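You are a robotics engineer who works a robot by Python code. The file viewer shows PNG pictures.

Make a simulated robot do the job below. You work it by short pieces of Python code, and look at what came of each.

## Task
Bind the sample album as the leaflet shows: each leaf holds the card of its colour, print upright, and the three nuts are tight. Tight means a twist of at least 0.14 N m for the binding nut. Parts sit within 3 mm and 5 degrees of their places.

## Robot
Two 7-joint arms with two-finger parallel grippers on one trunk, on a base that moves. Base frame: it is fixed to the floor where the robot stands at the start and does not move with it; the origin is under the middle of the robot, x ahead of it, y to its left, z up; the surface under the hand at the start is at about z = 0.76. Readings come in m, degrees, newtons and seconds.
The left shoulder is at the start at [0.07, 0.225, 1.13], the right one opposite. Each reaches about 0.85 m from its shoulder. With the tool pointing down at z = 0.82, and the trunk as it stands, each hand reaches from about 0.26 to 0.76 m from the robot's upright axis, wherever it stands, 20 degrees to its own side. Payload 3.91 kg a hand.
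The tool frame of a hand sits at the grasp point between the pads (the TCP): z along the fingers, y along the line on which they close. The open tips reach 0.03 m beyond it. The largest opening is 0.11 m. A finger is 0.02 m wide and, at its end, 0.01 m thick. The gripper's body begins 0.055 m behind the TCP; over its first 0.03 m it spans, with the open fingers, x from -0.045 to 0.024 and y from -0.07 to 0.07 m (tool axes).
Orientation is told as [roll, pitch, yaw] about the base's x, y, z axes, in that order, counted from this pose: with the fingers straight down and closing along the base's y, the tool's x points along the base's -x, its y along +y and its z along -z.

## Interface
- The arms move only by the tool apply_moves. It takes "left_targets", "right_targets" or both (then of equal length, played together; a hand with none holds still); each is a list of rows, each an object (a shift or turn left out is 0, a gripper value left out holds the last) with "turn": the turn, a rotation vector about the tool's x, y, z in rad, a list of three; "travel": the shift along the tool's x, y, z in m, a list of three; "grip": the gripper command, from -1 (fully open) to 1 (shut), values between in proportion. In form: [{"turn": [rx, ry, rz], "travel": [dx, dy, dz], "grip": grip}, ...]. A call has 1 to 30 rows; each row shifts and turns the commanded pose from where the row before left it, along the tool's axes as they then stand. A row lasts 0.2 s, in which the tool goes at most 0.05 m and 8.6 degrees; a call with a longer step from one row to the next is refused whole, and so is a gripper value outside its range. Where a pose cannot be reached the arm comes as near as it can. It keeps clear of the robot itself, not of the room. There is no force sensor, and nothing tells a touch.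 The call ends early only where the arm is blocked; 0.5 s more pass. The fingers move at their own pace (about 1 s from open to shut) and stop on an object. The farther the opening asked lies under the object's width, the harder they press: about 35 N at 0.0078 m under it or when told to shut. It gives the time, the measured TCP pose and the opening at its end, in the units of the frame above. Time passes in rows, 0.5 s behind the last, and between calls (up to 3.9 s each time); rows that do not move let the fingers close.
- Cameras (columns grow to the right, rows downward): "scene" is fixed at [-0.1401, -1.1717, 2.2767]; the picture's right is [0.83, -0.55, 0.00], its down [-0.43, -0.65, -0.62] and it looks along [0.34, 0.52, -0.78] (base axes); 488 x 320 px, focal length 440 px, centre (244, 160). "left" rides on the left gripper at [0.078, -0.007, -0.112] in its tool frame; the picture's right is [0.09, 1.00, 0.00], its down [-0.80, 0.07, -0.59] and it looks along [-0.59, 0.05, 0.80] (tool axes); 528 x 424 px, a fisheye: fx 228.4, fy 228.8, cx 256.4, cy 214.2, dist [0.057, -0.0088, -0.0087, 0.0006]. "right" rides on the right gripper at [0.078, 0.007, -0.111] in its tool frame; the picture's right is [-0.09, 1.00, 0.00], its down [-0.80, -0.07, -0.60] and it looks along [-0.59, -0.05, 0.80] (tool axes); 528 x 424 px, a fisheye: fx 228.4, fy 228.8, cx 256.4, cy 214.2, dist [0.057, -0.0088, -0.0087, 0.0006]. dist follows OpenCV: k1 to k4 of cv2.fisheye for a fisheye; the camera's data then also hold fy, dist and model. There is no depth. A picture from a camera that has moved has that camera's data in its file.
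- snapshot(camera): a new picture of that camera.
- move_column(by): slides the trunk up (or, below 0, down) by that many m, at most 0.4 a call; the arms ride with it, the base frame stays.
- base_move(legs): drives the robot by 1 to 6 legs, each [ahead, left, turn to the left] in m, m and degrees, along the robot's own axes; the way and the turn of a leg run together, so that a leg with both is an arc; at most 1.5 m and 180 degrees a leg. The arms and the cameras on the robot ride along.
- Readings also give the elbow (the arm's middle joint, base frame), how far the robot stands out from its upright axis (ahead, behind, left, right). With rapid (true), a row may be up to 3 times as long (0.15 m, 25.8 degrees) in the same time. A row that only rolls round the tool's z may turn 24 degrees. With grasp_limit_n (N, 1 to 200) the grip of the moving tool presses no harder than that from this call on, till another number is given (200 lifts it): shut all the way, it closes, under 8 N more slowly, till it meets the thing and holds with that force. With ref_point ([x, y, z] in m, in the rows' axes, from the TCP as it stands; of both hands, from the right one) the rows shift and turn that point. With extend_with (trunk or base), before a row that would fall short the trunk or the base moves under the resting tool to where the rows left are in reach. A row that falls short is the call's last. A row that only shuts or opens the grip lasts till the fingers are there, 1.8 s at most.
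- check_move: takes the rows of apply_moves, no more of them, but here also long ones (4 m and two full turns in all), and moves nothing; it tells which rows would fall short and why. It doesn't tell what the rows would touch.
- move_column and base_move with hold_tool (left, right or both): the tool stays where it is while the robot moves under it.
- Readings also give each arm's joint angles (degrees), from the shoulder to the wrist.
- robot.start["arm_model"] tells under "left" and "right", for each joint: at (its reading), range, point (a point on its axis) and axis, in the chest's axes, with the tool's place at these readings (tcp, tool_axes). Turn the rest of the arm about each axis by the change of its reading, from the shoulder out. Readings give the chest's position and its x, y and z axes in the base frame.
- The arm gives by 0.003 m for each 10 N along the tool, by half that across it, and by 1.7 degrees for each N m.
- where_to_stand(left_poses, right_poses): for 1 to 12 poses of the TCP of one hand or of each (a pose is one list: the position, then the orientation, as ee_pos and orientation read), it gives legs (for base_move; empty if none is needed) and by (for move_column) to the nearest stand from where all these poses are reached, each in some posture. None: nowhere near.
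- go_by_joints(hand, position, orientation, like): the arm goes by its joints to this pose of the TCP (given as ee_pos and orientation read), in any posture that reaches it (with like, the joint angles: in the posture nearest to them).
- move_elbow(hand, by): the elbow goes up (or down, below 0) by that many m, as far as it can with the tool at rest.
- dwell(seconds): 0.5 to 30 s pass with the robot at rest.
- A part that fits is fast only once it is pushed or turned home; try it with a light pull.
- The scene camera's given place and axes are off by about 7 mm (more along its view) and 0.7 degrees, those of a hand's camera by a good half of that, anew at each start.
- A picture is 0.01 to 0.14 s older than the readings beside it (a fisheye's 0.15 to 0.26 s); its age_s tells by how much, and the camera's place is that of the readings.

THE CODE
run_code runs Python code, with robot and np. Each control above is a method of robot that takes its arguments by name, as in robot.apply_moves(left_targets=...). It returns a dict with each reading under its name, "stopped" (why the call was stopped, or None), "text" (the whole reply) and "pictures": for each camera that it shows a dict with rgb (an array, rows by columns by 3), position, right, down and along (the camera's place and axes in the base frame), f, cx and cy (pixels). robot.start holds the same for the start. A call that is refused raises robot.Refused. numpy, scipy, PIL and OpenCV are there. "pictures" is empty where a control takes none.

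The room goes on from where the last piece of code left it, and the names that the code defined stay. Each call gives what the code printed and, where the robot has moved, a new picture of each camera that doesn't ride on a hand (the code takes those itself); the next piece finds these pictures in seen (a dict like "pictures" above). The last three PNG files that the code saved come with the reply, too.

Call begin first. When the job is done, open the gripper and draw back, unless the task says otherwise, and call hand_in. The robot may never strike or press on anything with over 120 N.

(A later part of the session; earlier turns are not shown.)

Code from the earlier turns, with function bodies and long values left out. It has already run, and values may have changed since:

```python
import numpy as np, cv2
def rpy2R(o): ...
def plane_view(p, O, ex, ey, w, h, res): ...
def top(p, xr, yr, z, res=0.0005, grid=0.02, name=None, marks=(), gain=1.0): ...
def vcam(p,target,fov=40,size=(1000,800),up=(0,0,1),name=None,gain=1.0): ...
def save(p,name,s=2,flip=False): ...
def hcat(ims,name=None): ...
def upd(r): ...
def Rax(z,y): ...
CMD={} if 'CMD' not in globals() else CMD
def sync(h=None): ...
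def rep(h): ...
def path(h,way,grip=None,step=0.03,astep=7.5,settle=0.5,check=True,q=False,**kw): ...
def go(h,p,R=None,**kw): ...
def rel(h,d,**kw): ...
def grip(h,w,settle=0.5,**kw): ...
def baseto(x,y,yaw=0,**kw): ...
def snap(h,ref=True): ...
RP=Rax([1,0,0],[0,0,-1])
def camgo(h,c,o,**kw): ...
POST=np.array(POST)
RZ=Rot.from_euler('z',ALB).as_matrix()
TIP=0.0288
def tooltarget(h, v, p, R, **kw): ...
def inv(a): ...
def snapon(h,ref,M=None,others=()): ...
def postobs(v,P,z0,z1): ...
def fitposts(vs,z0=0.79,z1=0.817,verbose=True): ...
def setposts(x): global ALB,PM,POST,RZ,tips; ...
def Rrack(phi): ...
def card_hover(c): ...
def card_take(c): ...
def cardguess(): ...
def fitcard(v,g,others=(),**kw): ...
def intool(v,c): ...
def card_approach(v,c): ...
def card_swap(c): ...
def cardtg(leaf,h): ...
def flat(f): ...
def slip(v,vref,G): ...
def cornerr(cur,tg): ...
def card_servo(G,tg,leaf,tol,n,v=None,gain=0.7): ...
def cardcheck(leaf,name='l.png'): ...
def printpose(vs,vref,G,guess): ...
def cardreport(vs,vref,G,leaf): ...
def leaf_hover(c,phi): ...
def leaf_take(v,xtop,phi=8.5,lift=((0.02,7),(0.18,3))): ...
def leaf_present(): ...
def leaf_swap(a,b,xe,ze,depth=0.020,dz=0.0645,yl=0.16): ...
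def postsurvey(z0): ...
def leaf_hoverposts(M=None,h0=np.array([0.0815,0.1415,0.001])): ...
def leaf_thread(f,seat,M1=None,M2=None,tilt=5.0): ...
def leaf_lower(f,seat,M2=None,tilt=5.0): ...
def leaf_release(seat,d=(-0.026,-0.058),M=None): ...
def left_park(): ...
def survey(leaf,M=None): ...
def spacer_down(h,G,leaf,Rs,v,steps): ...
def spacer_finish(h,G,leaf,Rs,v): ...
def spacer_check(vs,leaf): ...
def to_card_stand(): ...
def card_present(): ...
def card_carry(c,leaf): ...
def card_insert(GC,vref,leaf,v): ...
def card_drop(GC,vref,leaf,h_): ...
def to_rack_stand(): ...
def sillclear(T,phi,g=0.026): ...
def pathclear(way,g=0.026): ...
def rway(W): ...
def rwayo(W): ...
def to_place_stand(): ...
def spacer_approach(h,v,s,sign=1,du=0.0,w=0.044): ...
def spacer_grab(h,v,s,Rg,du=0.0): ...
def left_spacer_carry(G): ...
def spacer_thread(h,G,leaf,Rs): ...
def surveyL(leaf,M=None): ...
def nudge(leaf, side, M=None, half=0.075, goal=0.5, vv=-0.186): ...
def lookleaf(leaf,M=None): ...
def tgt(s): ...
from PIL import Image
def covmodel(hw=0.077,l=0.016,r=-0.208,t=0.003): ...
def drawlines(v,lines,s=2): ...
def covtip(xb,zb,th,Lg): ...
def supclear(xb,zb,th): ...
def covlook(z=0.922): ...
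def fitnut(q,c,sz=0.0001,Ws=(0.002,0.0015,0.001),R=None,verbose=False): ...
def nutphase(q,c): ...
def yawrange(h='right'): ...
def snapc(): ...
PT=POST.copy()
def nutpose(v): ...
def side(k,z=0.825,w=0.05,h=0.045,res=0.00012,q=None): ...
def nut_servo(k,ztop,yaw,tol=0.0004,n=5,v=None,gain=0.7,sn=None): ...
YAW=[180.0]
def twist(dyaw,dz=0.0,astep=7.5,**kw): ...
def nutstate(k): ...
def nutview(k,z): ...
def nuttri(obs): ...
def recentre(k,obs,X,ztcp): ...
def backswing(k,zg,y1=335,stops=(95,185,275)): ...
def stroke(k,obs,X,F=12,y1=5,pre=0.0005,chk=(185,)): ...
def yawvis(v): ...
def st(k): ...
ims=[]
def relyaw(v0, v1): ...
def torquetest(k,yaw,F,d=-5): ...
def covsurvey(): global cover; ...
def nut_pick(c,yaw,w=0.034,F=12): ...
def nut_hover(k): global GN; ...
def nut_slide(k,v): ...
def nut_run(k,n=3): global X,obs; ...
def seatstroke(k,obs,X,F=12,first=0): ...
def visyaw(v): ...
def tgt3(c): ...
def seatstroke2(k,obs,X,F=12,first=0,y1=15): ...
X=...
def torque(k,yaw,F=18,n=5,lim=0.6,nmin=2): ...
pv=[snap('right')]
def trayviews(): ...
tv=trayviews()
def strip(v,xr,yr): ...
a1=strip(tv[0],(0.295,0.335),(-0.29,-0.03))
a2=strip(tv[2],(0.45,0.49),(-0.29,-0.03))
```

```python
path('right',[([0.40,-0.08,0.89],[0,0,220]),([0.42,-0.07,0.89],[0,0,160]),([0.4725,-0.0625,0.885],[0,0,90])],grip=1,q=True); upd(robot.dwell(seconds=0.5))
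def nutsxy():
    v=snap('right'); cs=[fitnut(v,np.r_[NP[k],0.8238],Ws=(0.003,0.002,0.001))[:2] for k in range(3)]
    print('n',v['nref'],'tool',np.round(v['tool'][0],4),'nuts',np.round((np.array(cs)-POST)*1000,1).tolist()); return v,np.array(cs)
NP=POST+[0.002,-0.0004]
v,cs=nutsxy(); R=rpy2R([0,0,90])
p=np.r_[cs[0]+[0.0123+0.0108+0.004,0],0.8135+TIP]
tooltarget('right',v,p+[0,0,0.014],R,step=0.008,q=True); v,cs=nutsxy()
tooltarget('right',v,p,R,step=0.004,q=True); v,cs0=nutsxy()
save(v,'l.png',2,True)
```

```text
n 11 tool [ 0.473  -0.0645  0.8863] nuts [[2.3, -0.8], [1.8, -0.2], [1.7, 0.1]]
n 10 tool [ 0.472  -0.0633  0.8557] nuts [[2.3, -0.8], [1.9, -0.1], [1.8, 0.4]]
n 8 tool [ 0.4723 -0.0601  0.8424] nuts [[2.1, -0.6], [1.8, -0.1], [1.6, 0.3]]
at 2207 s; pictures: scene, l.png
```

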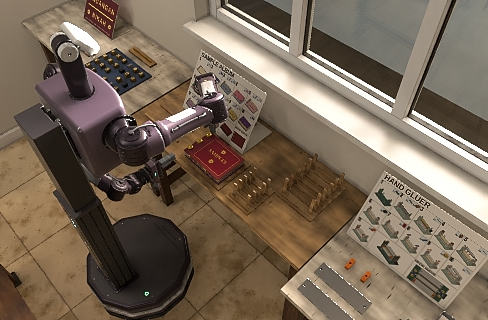

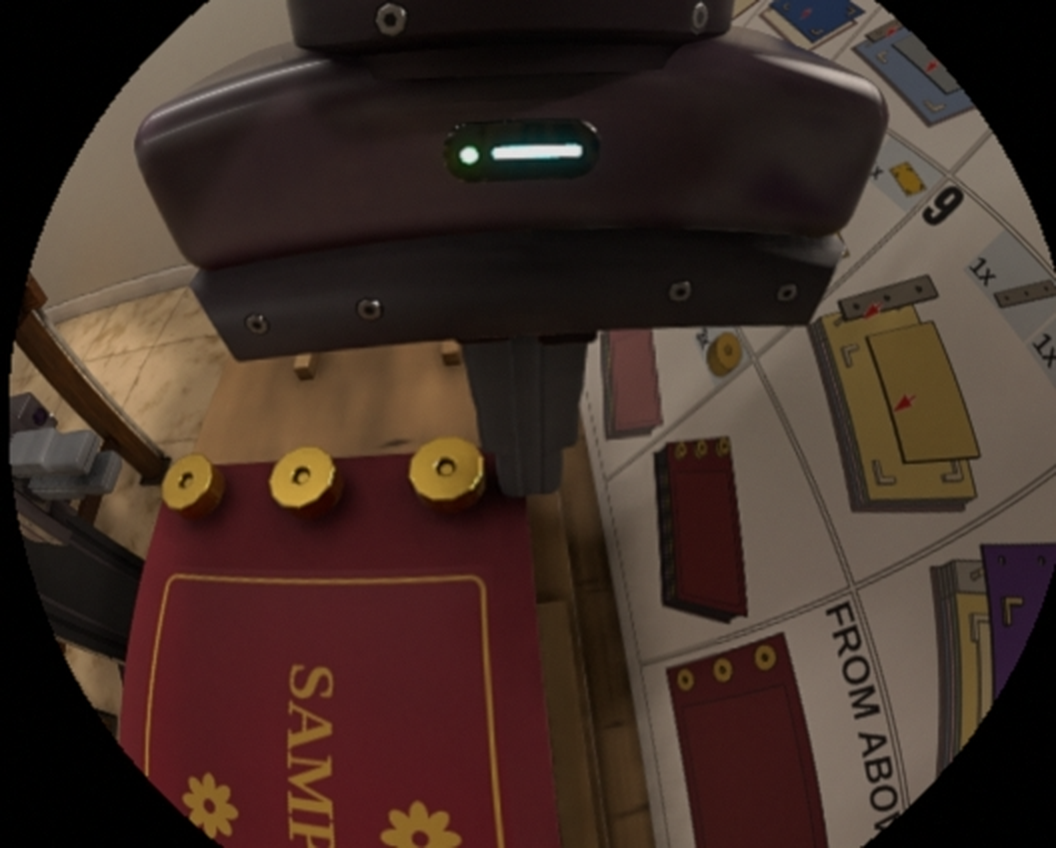

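```python
for d in (0.003,0.0012,0.0008,0.0008,0.0007,0.0007,0.0007):
    rel('right',[-d,0,0],step=0.0015,q=True,check=False); v,cs=nutsxy()
    if (cs0-cs)[:,0].mean()>0.0008: break
rel('right',[0.005,0,0],step=0.003,q=True); v,cs=nutsxy()
rel('right',[-0.002,0,0.045],step=0.012,q=True); grip('right',0.11)
vs=covsurvey()
```

```text
n 8 tool [ 0.4699 -0.0598  0.8418] nuts [[2.3, -0.7], [2.2, -0.2], [2.1, 0.2]]
n 8 tool [ 0.4689 -0.0601  0.8423] nuts [[2.1, -0.6], [2.0, -0.2], [2.0, 0.1]]
n 8 tool [ 0.468  -0.0602  0.8427] nuts [[2.0, -0.4], [1.8, 0.0], [1.6, 0.4]]
n 8 tool [ 0.4668 -0.0604  0.8421] nuts [[1.8, -0.6], [1.9, -0.1], [1.9, 0.1]]
n 8 tool [ 0.4658 -0.0599  0.8422] nuts [[1.9, -0.6], [2.0, -0.2], [2.1, 0.1]]
n 8 tool [ 0.4657 -0.0599  0.8422] nuts [[1.8, -0.7], [1.9, -0.1], [1.9, 0.1]]
n 8 tool [ 0.4654 -0.0601  0.8424] nuts [[1.9, -0.7], [1.9, -0.2], [2.0, 0.0]]
n 8 tool [ 0.4688 -0.0611  0.8421] nuts [[2.0, -0.7], [2.0, -0.2], [1.8, 0.2]]
grip right 0.11 -> 0.1099 err [ 1.2 -0.9 -1. ] [ 0.2  0.1 -0.1]
11 32 4   holes [ 2.5 -0.8] centre [ 1.7 -0.7] free [ 0.7 -0.7] z 0.8084 rot [-0.01  0.26 -0.51]
at 2228 s; pictures: scene
```

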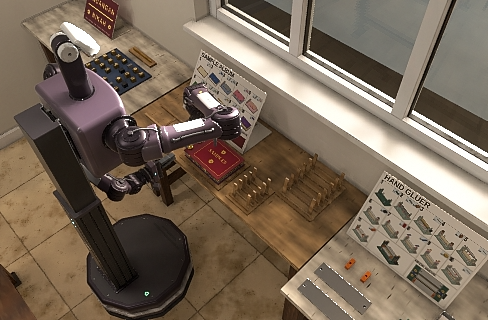

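```python
go('right',[0.36,-0.07,0.885],[0,0,150],q=True); go('right',[0.33,-0.062,0.878],[0,0,180],q=True); q=snap('right')
print([ '%.1f(%.2f)'%nutphase(q,fitnut(q,np.r_[NP[k],0.8238],Ws=(0.003,0.002,0.001))) for k in range(2)])
go('right',[0.392,-0.01,0.88],[0,0,90],q=True); q=snap('right')
print([ '%.1f(%.2f)'%nutphase(q,fitnut(q,np.r_[NP[k],0.8238],Ws=(0.003,0.002,0.001))) for k in range(3)])
path('right',[([0.39,-0.30,0.95],[0,0,90]),([0.39,-0.35,0.92],Rax([0,0.5,-0.87],[-1,0,0]))],q=True); v=snap('right')
im1=plane_view(v,[0.392,-0.268,0.79],[1,0,0],[0,0,-1],0.2,0.07,0.00016)
go('right',[0.37,-0.28,0.95],[0,0,90],q=True)
sv=[]
for y in (-0.02,-0.10,-0.15):
    go('left',[0.255,y,0.810],RZ@RP,q=True); sv.append(snap('left'))
ims=[plane_view(q,[0.316,yy,0.80],[0,-1,0],[0,0,-1],0.11,0.07,0.0002) for q,yy in zip(sv,(-0.085,-0.165,-0.235))]
Image.fromarray(np.clip(np.hstack(ims)*1.3,0,255).astype('uint8')).save('r.png'); Image.fromarray(np.clip(im1*1.6,0,255).astype('uint8')).save('l.png')
top(vs[0],(0.29,0.50),(-0.30,-0.02),0.8085,0.0003,0.02,'t.png',gain=1.2)
```

```text
['26.7(0.15)', '23.7(0.14)']
['27.8(0.11)', '22.8(0.14)', '23.2(0.13)']
CHECK left hand would fall short: row 1, 2 (row 1: the arm would meet the robot's body; short by 0.025 m and 0.0 degrees; no clear posture reaches the last pose from here; it does with the base -0.071 m ahead and -0.071 to the left; it does with the tool turned by [0.0, 0.0, -15.0] degrees about the base axes; with extend_with the robot looks for a place from which the rows are in reach)
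Traceback (most recent call last):
  File "code205", line 10, in <module>
    go('left',[0.255,y,0.810],RZ@RP,q=True); sv.append(snap('left'))
    ~~^^^^^^^^^^^^^^^^^^^^^^^^^^^^^^^^^^^^^
RuntimeError: not reachable
at 2246 s; pictures: scene
```

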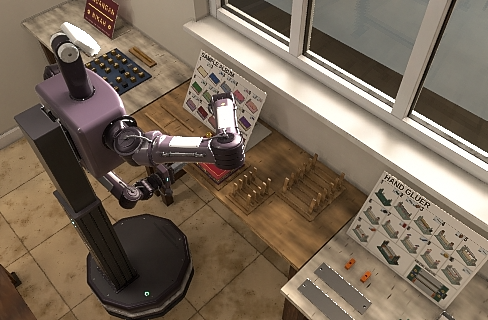

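```python
go('left',[0.245,-0.06,0.810],RZ@RP,q=True)
baseto(-0.055,-0.13); print(CMD['left'][0],CMD['right'][0]); sv.append(snap('left'))
ims=[plane_view(q,[0.316,yy,0.80],[0,-1,0],[0,0,-1],0.11,0.07,0.0002) for q,yy in zip(sv,(-0.085,-0.165,-0.235))]
Image.fromarray(np.clip(np.hstack(ims)*1.3,0,255).astype('uint8')).save('r.png'); Image.fromarray(np.clip(im1*1.6,0,255).astype('uint8')).save('l.png')
top(vs[0],(0.29,0.50),(-0.30,-0.02),0.8085,0.0003,0.02,'t.png',gain=1.2)
```

```text
base [-0.055  -0.1244  0.5   ] chest [-0.0536 -0.1292  1.2448]
[ 0.2391 -0.1566  0.8087] [ 0.3647 -0.3775  0.9508]
at 2250 s; pictures: scene, r.png, l.png, t.png
```

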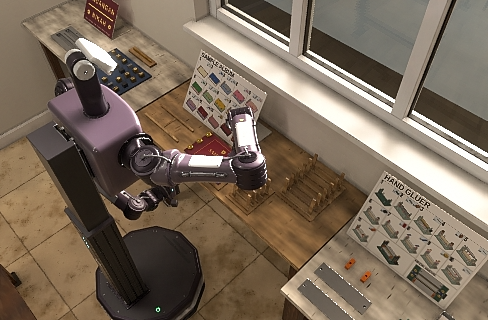

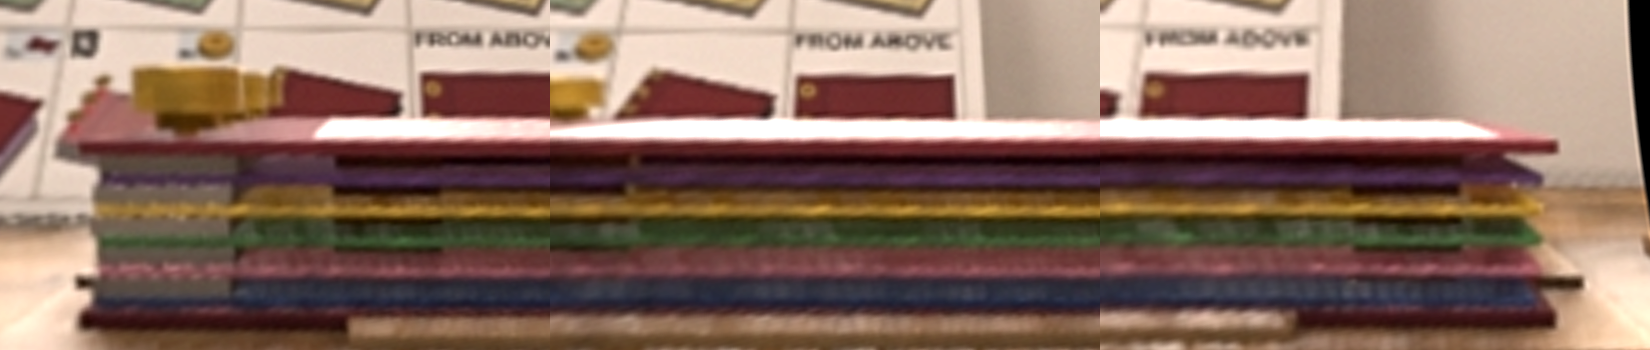

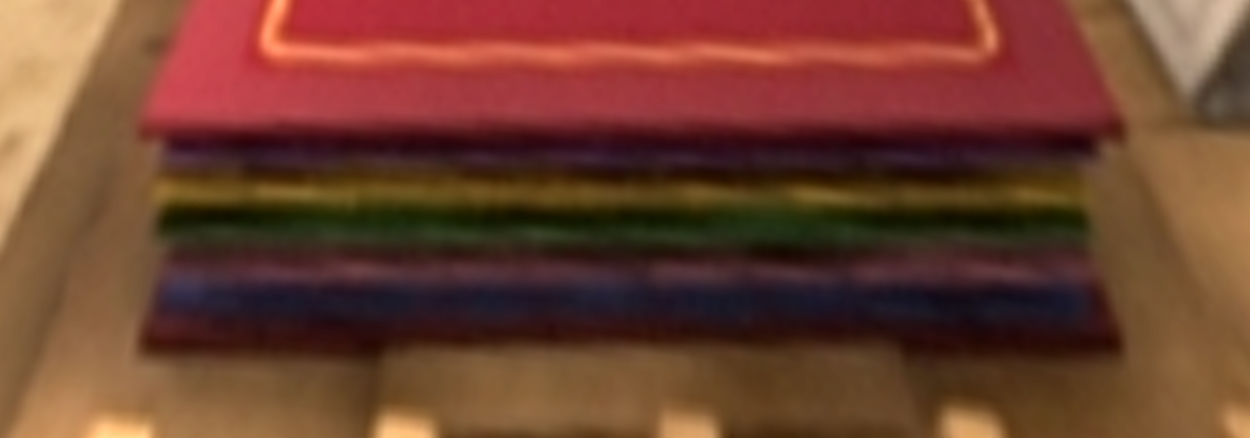

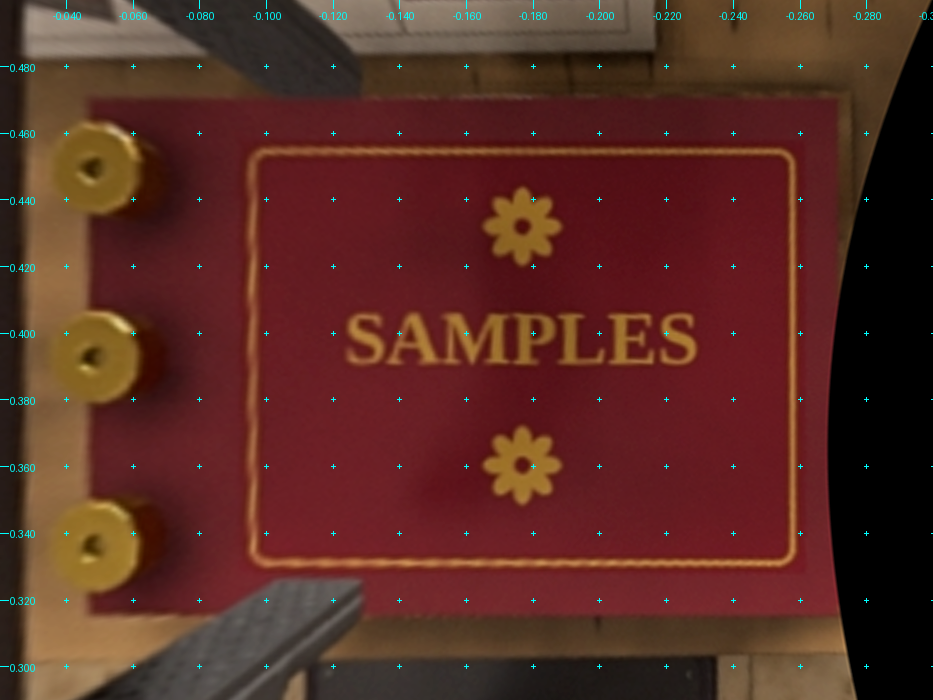

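```python
go('left',[0.22,-0.10,0.90],RZ@RP,q=True)
go('right',[0.33,-0.40,1.0],[0,0,90],grip=-1,q=True)
baseto(-0.22,-0.13)
grip('left',0.11); grip('right',0.11)
rep('left'); rep('right')
v=snap('left'); vcam(v,[0.42,-0.20,0.80],60,(1100,700),name='l.png',gain=1.2)
```

```text
base [-0.2227 -0.1356 -0.3   ] chest [-0.219  -0.1351  1.2482]
grip left 0.11 -> 0.1102 err [-0.2 -0.3 -0.1] [ 0.1 -0.   0. ]
grip right 0.11 -> 0.1099 err [0. 0. 0.] [0. 0. 0.]
L [ 0.0547 -0.1096  0.9003] err [-0.2 -0.3  0. ] deg [ 0.1 -0.   0. ] q [-30  16 -68 107  69  24  90] gap 0.1102
R [ 0.1633 -0.4086  0.9982] err [0. 0. 0.] deg [0. 0. 0.] q [ 120   65 -121  125  -80    8   58] gap 0.1099
at 2259 s; pictures: scene, l.png
```

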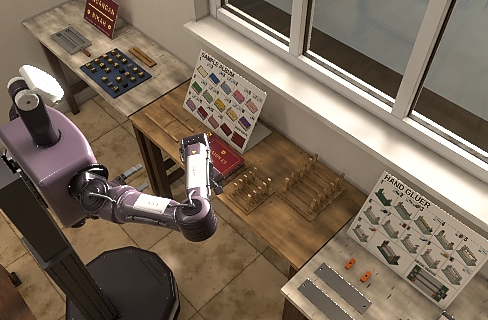

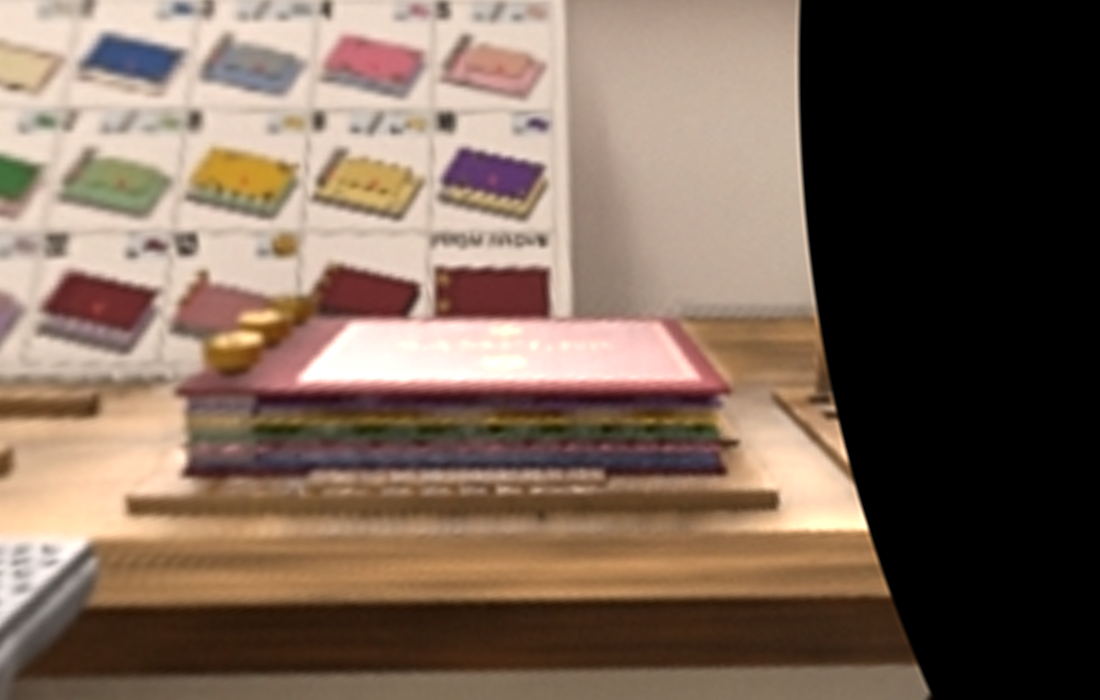

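Request:
hand_in()

```text
Handed in.
```

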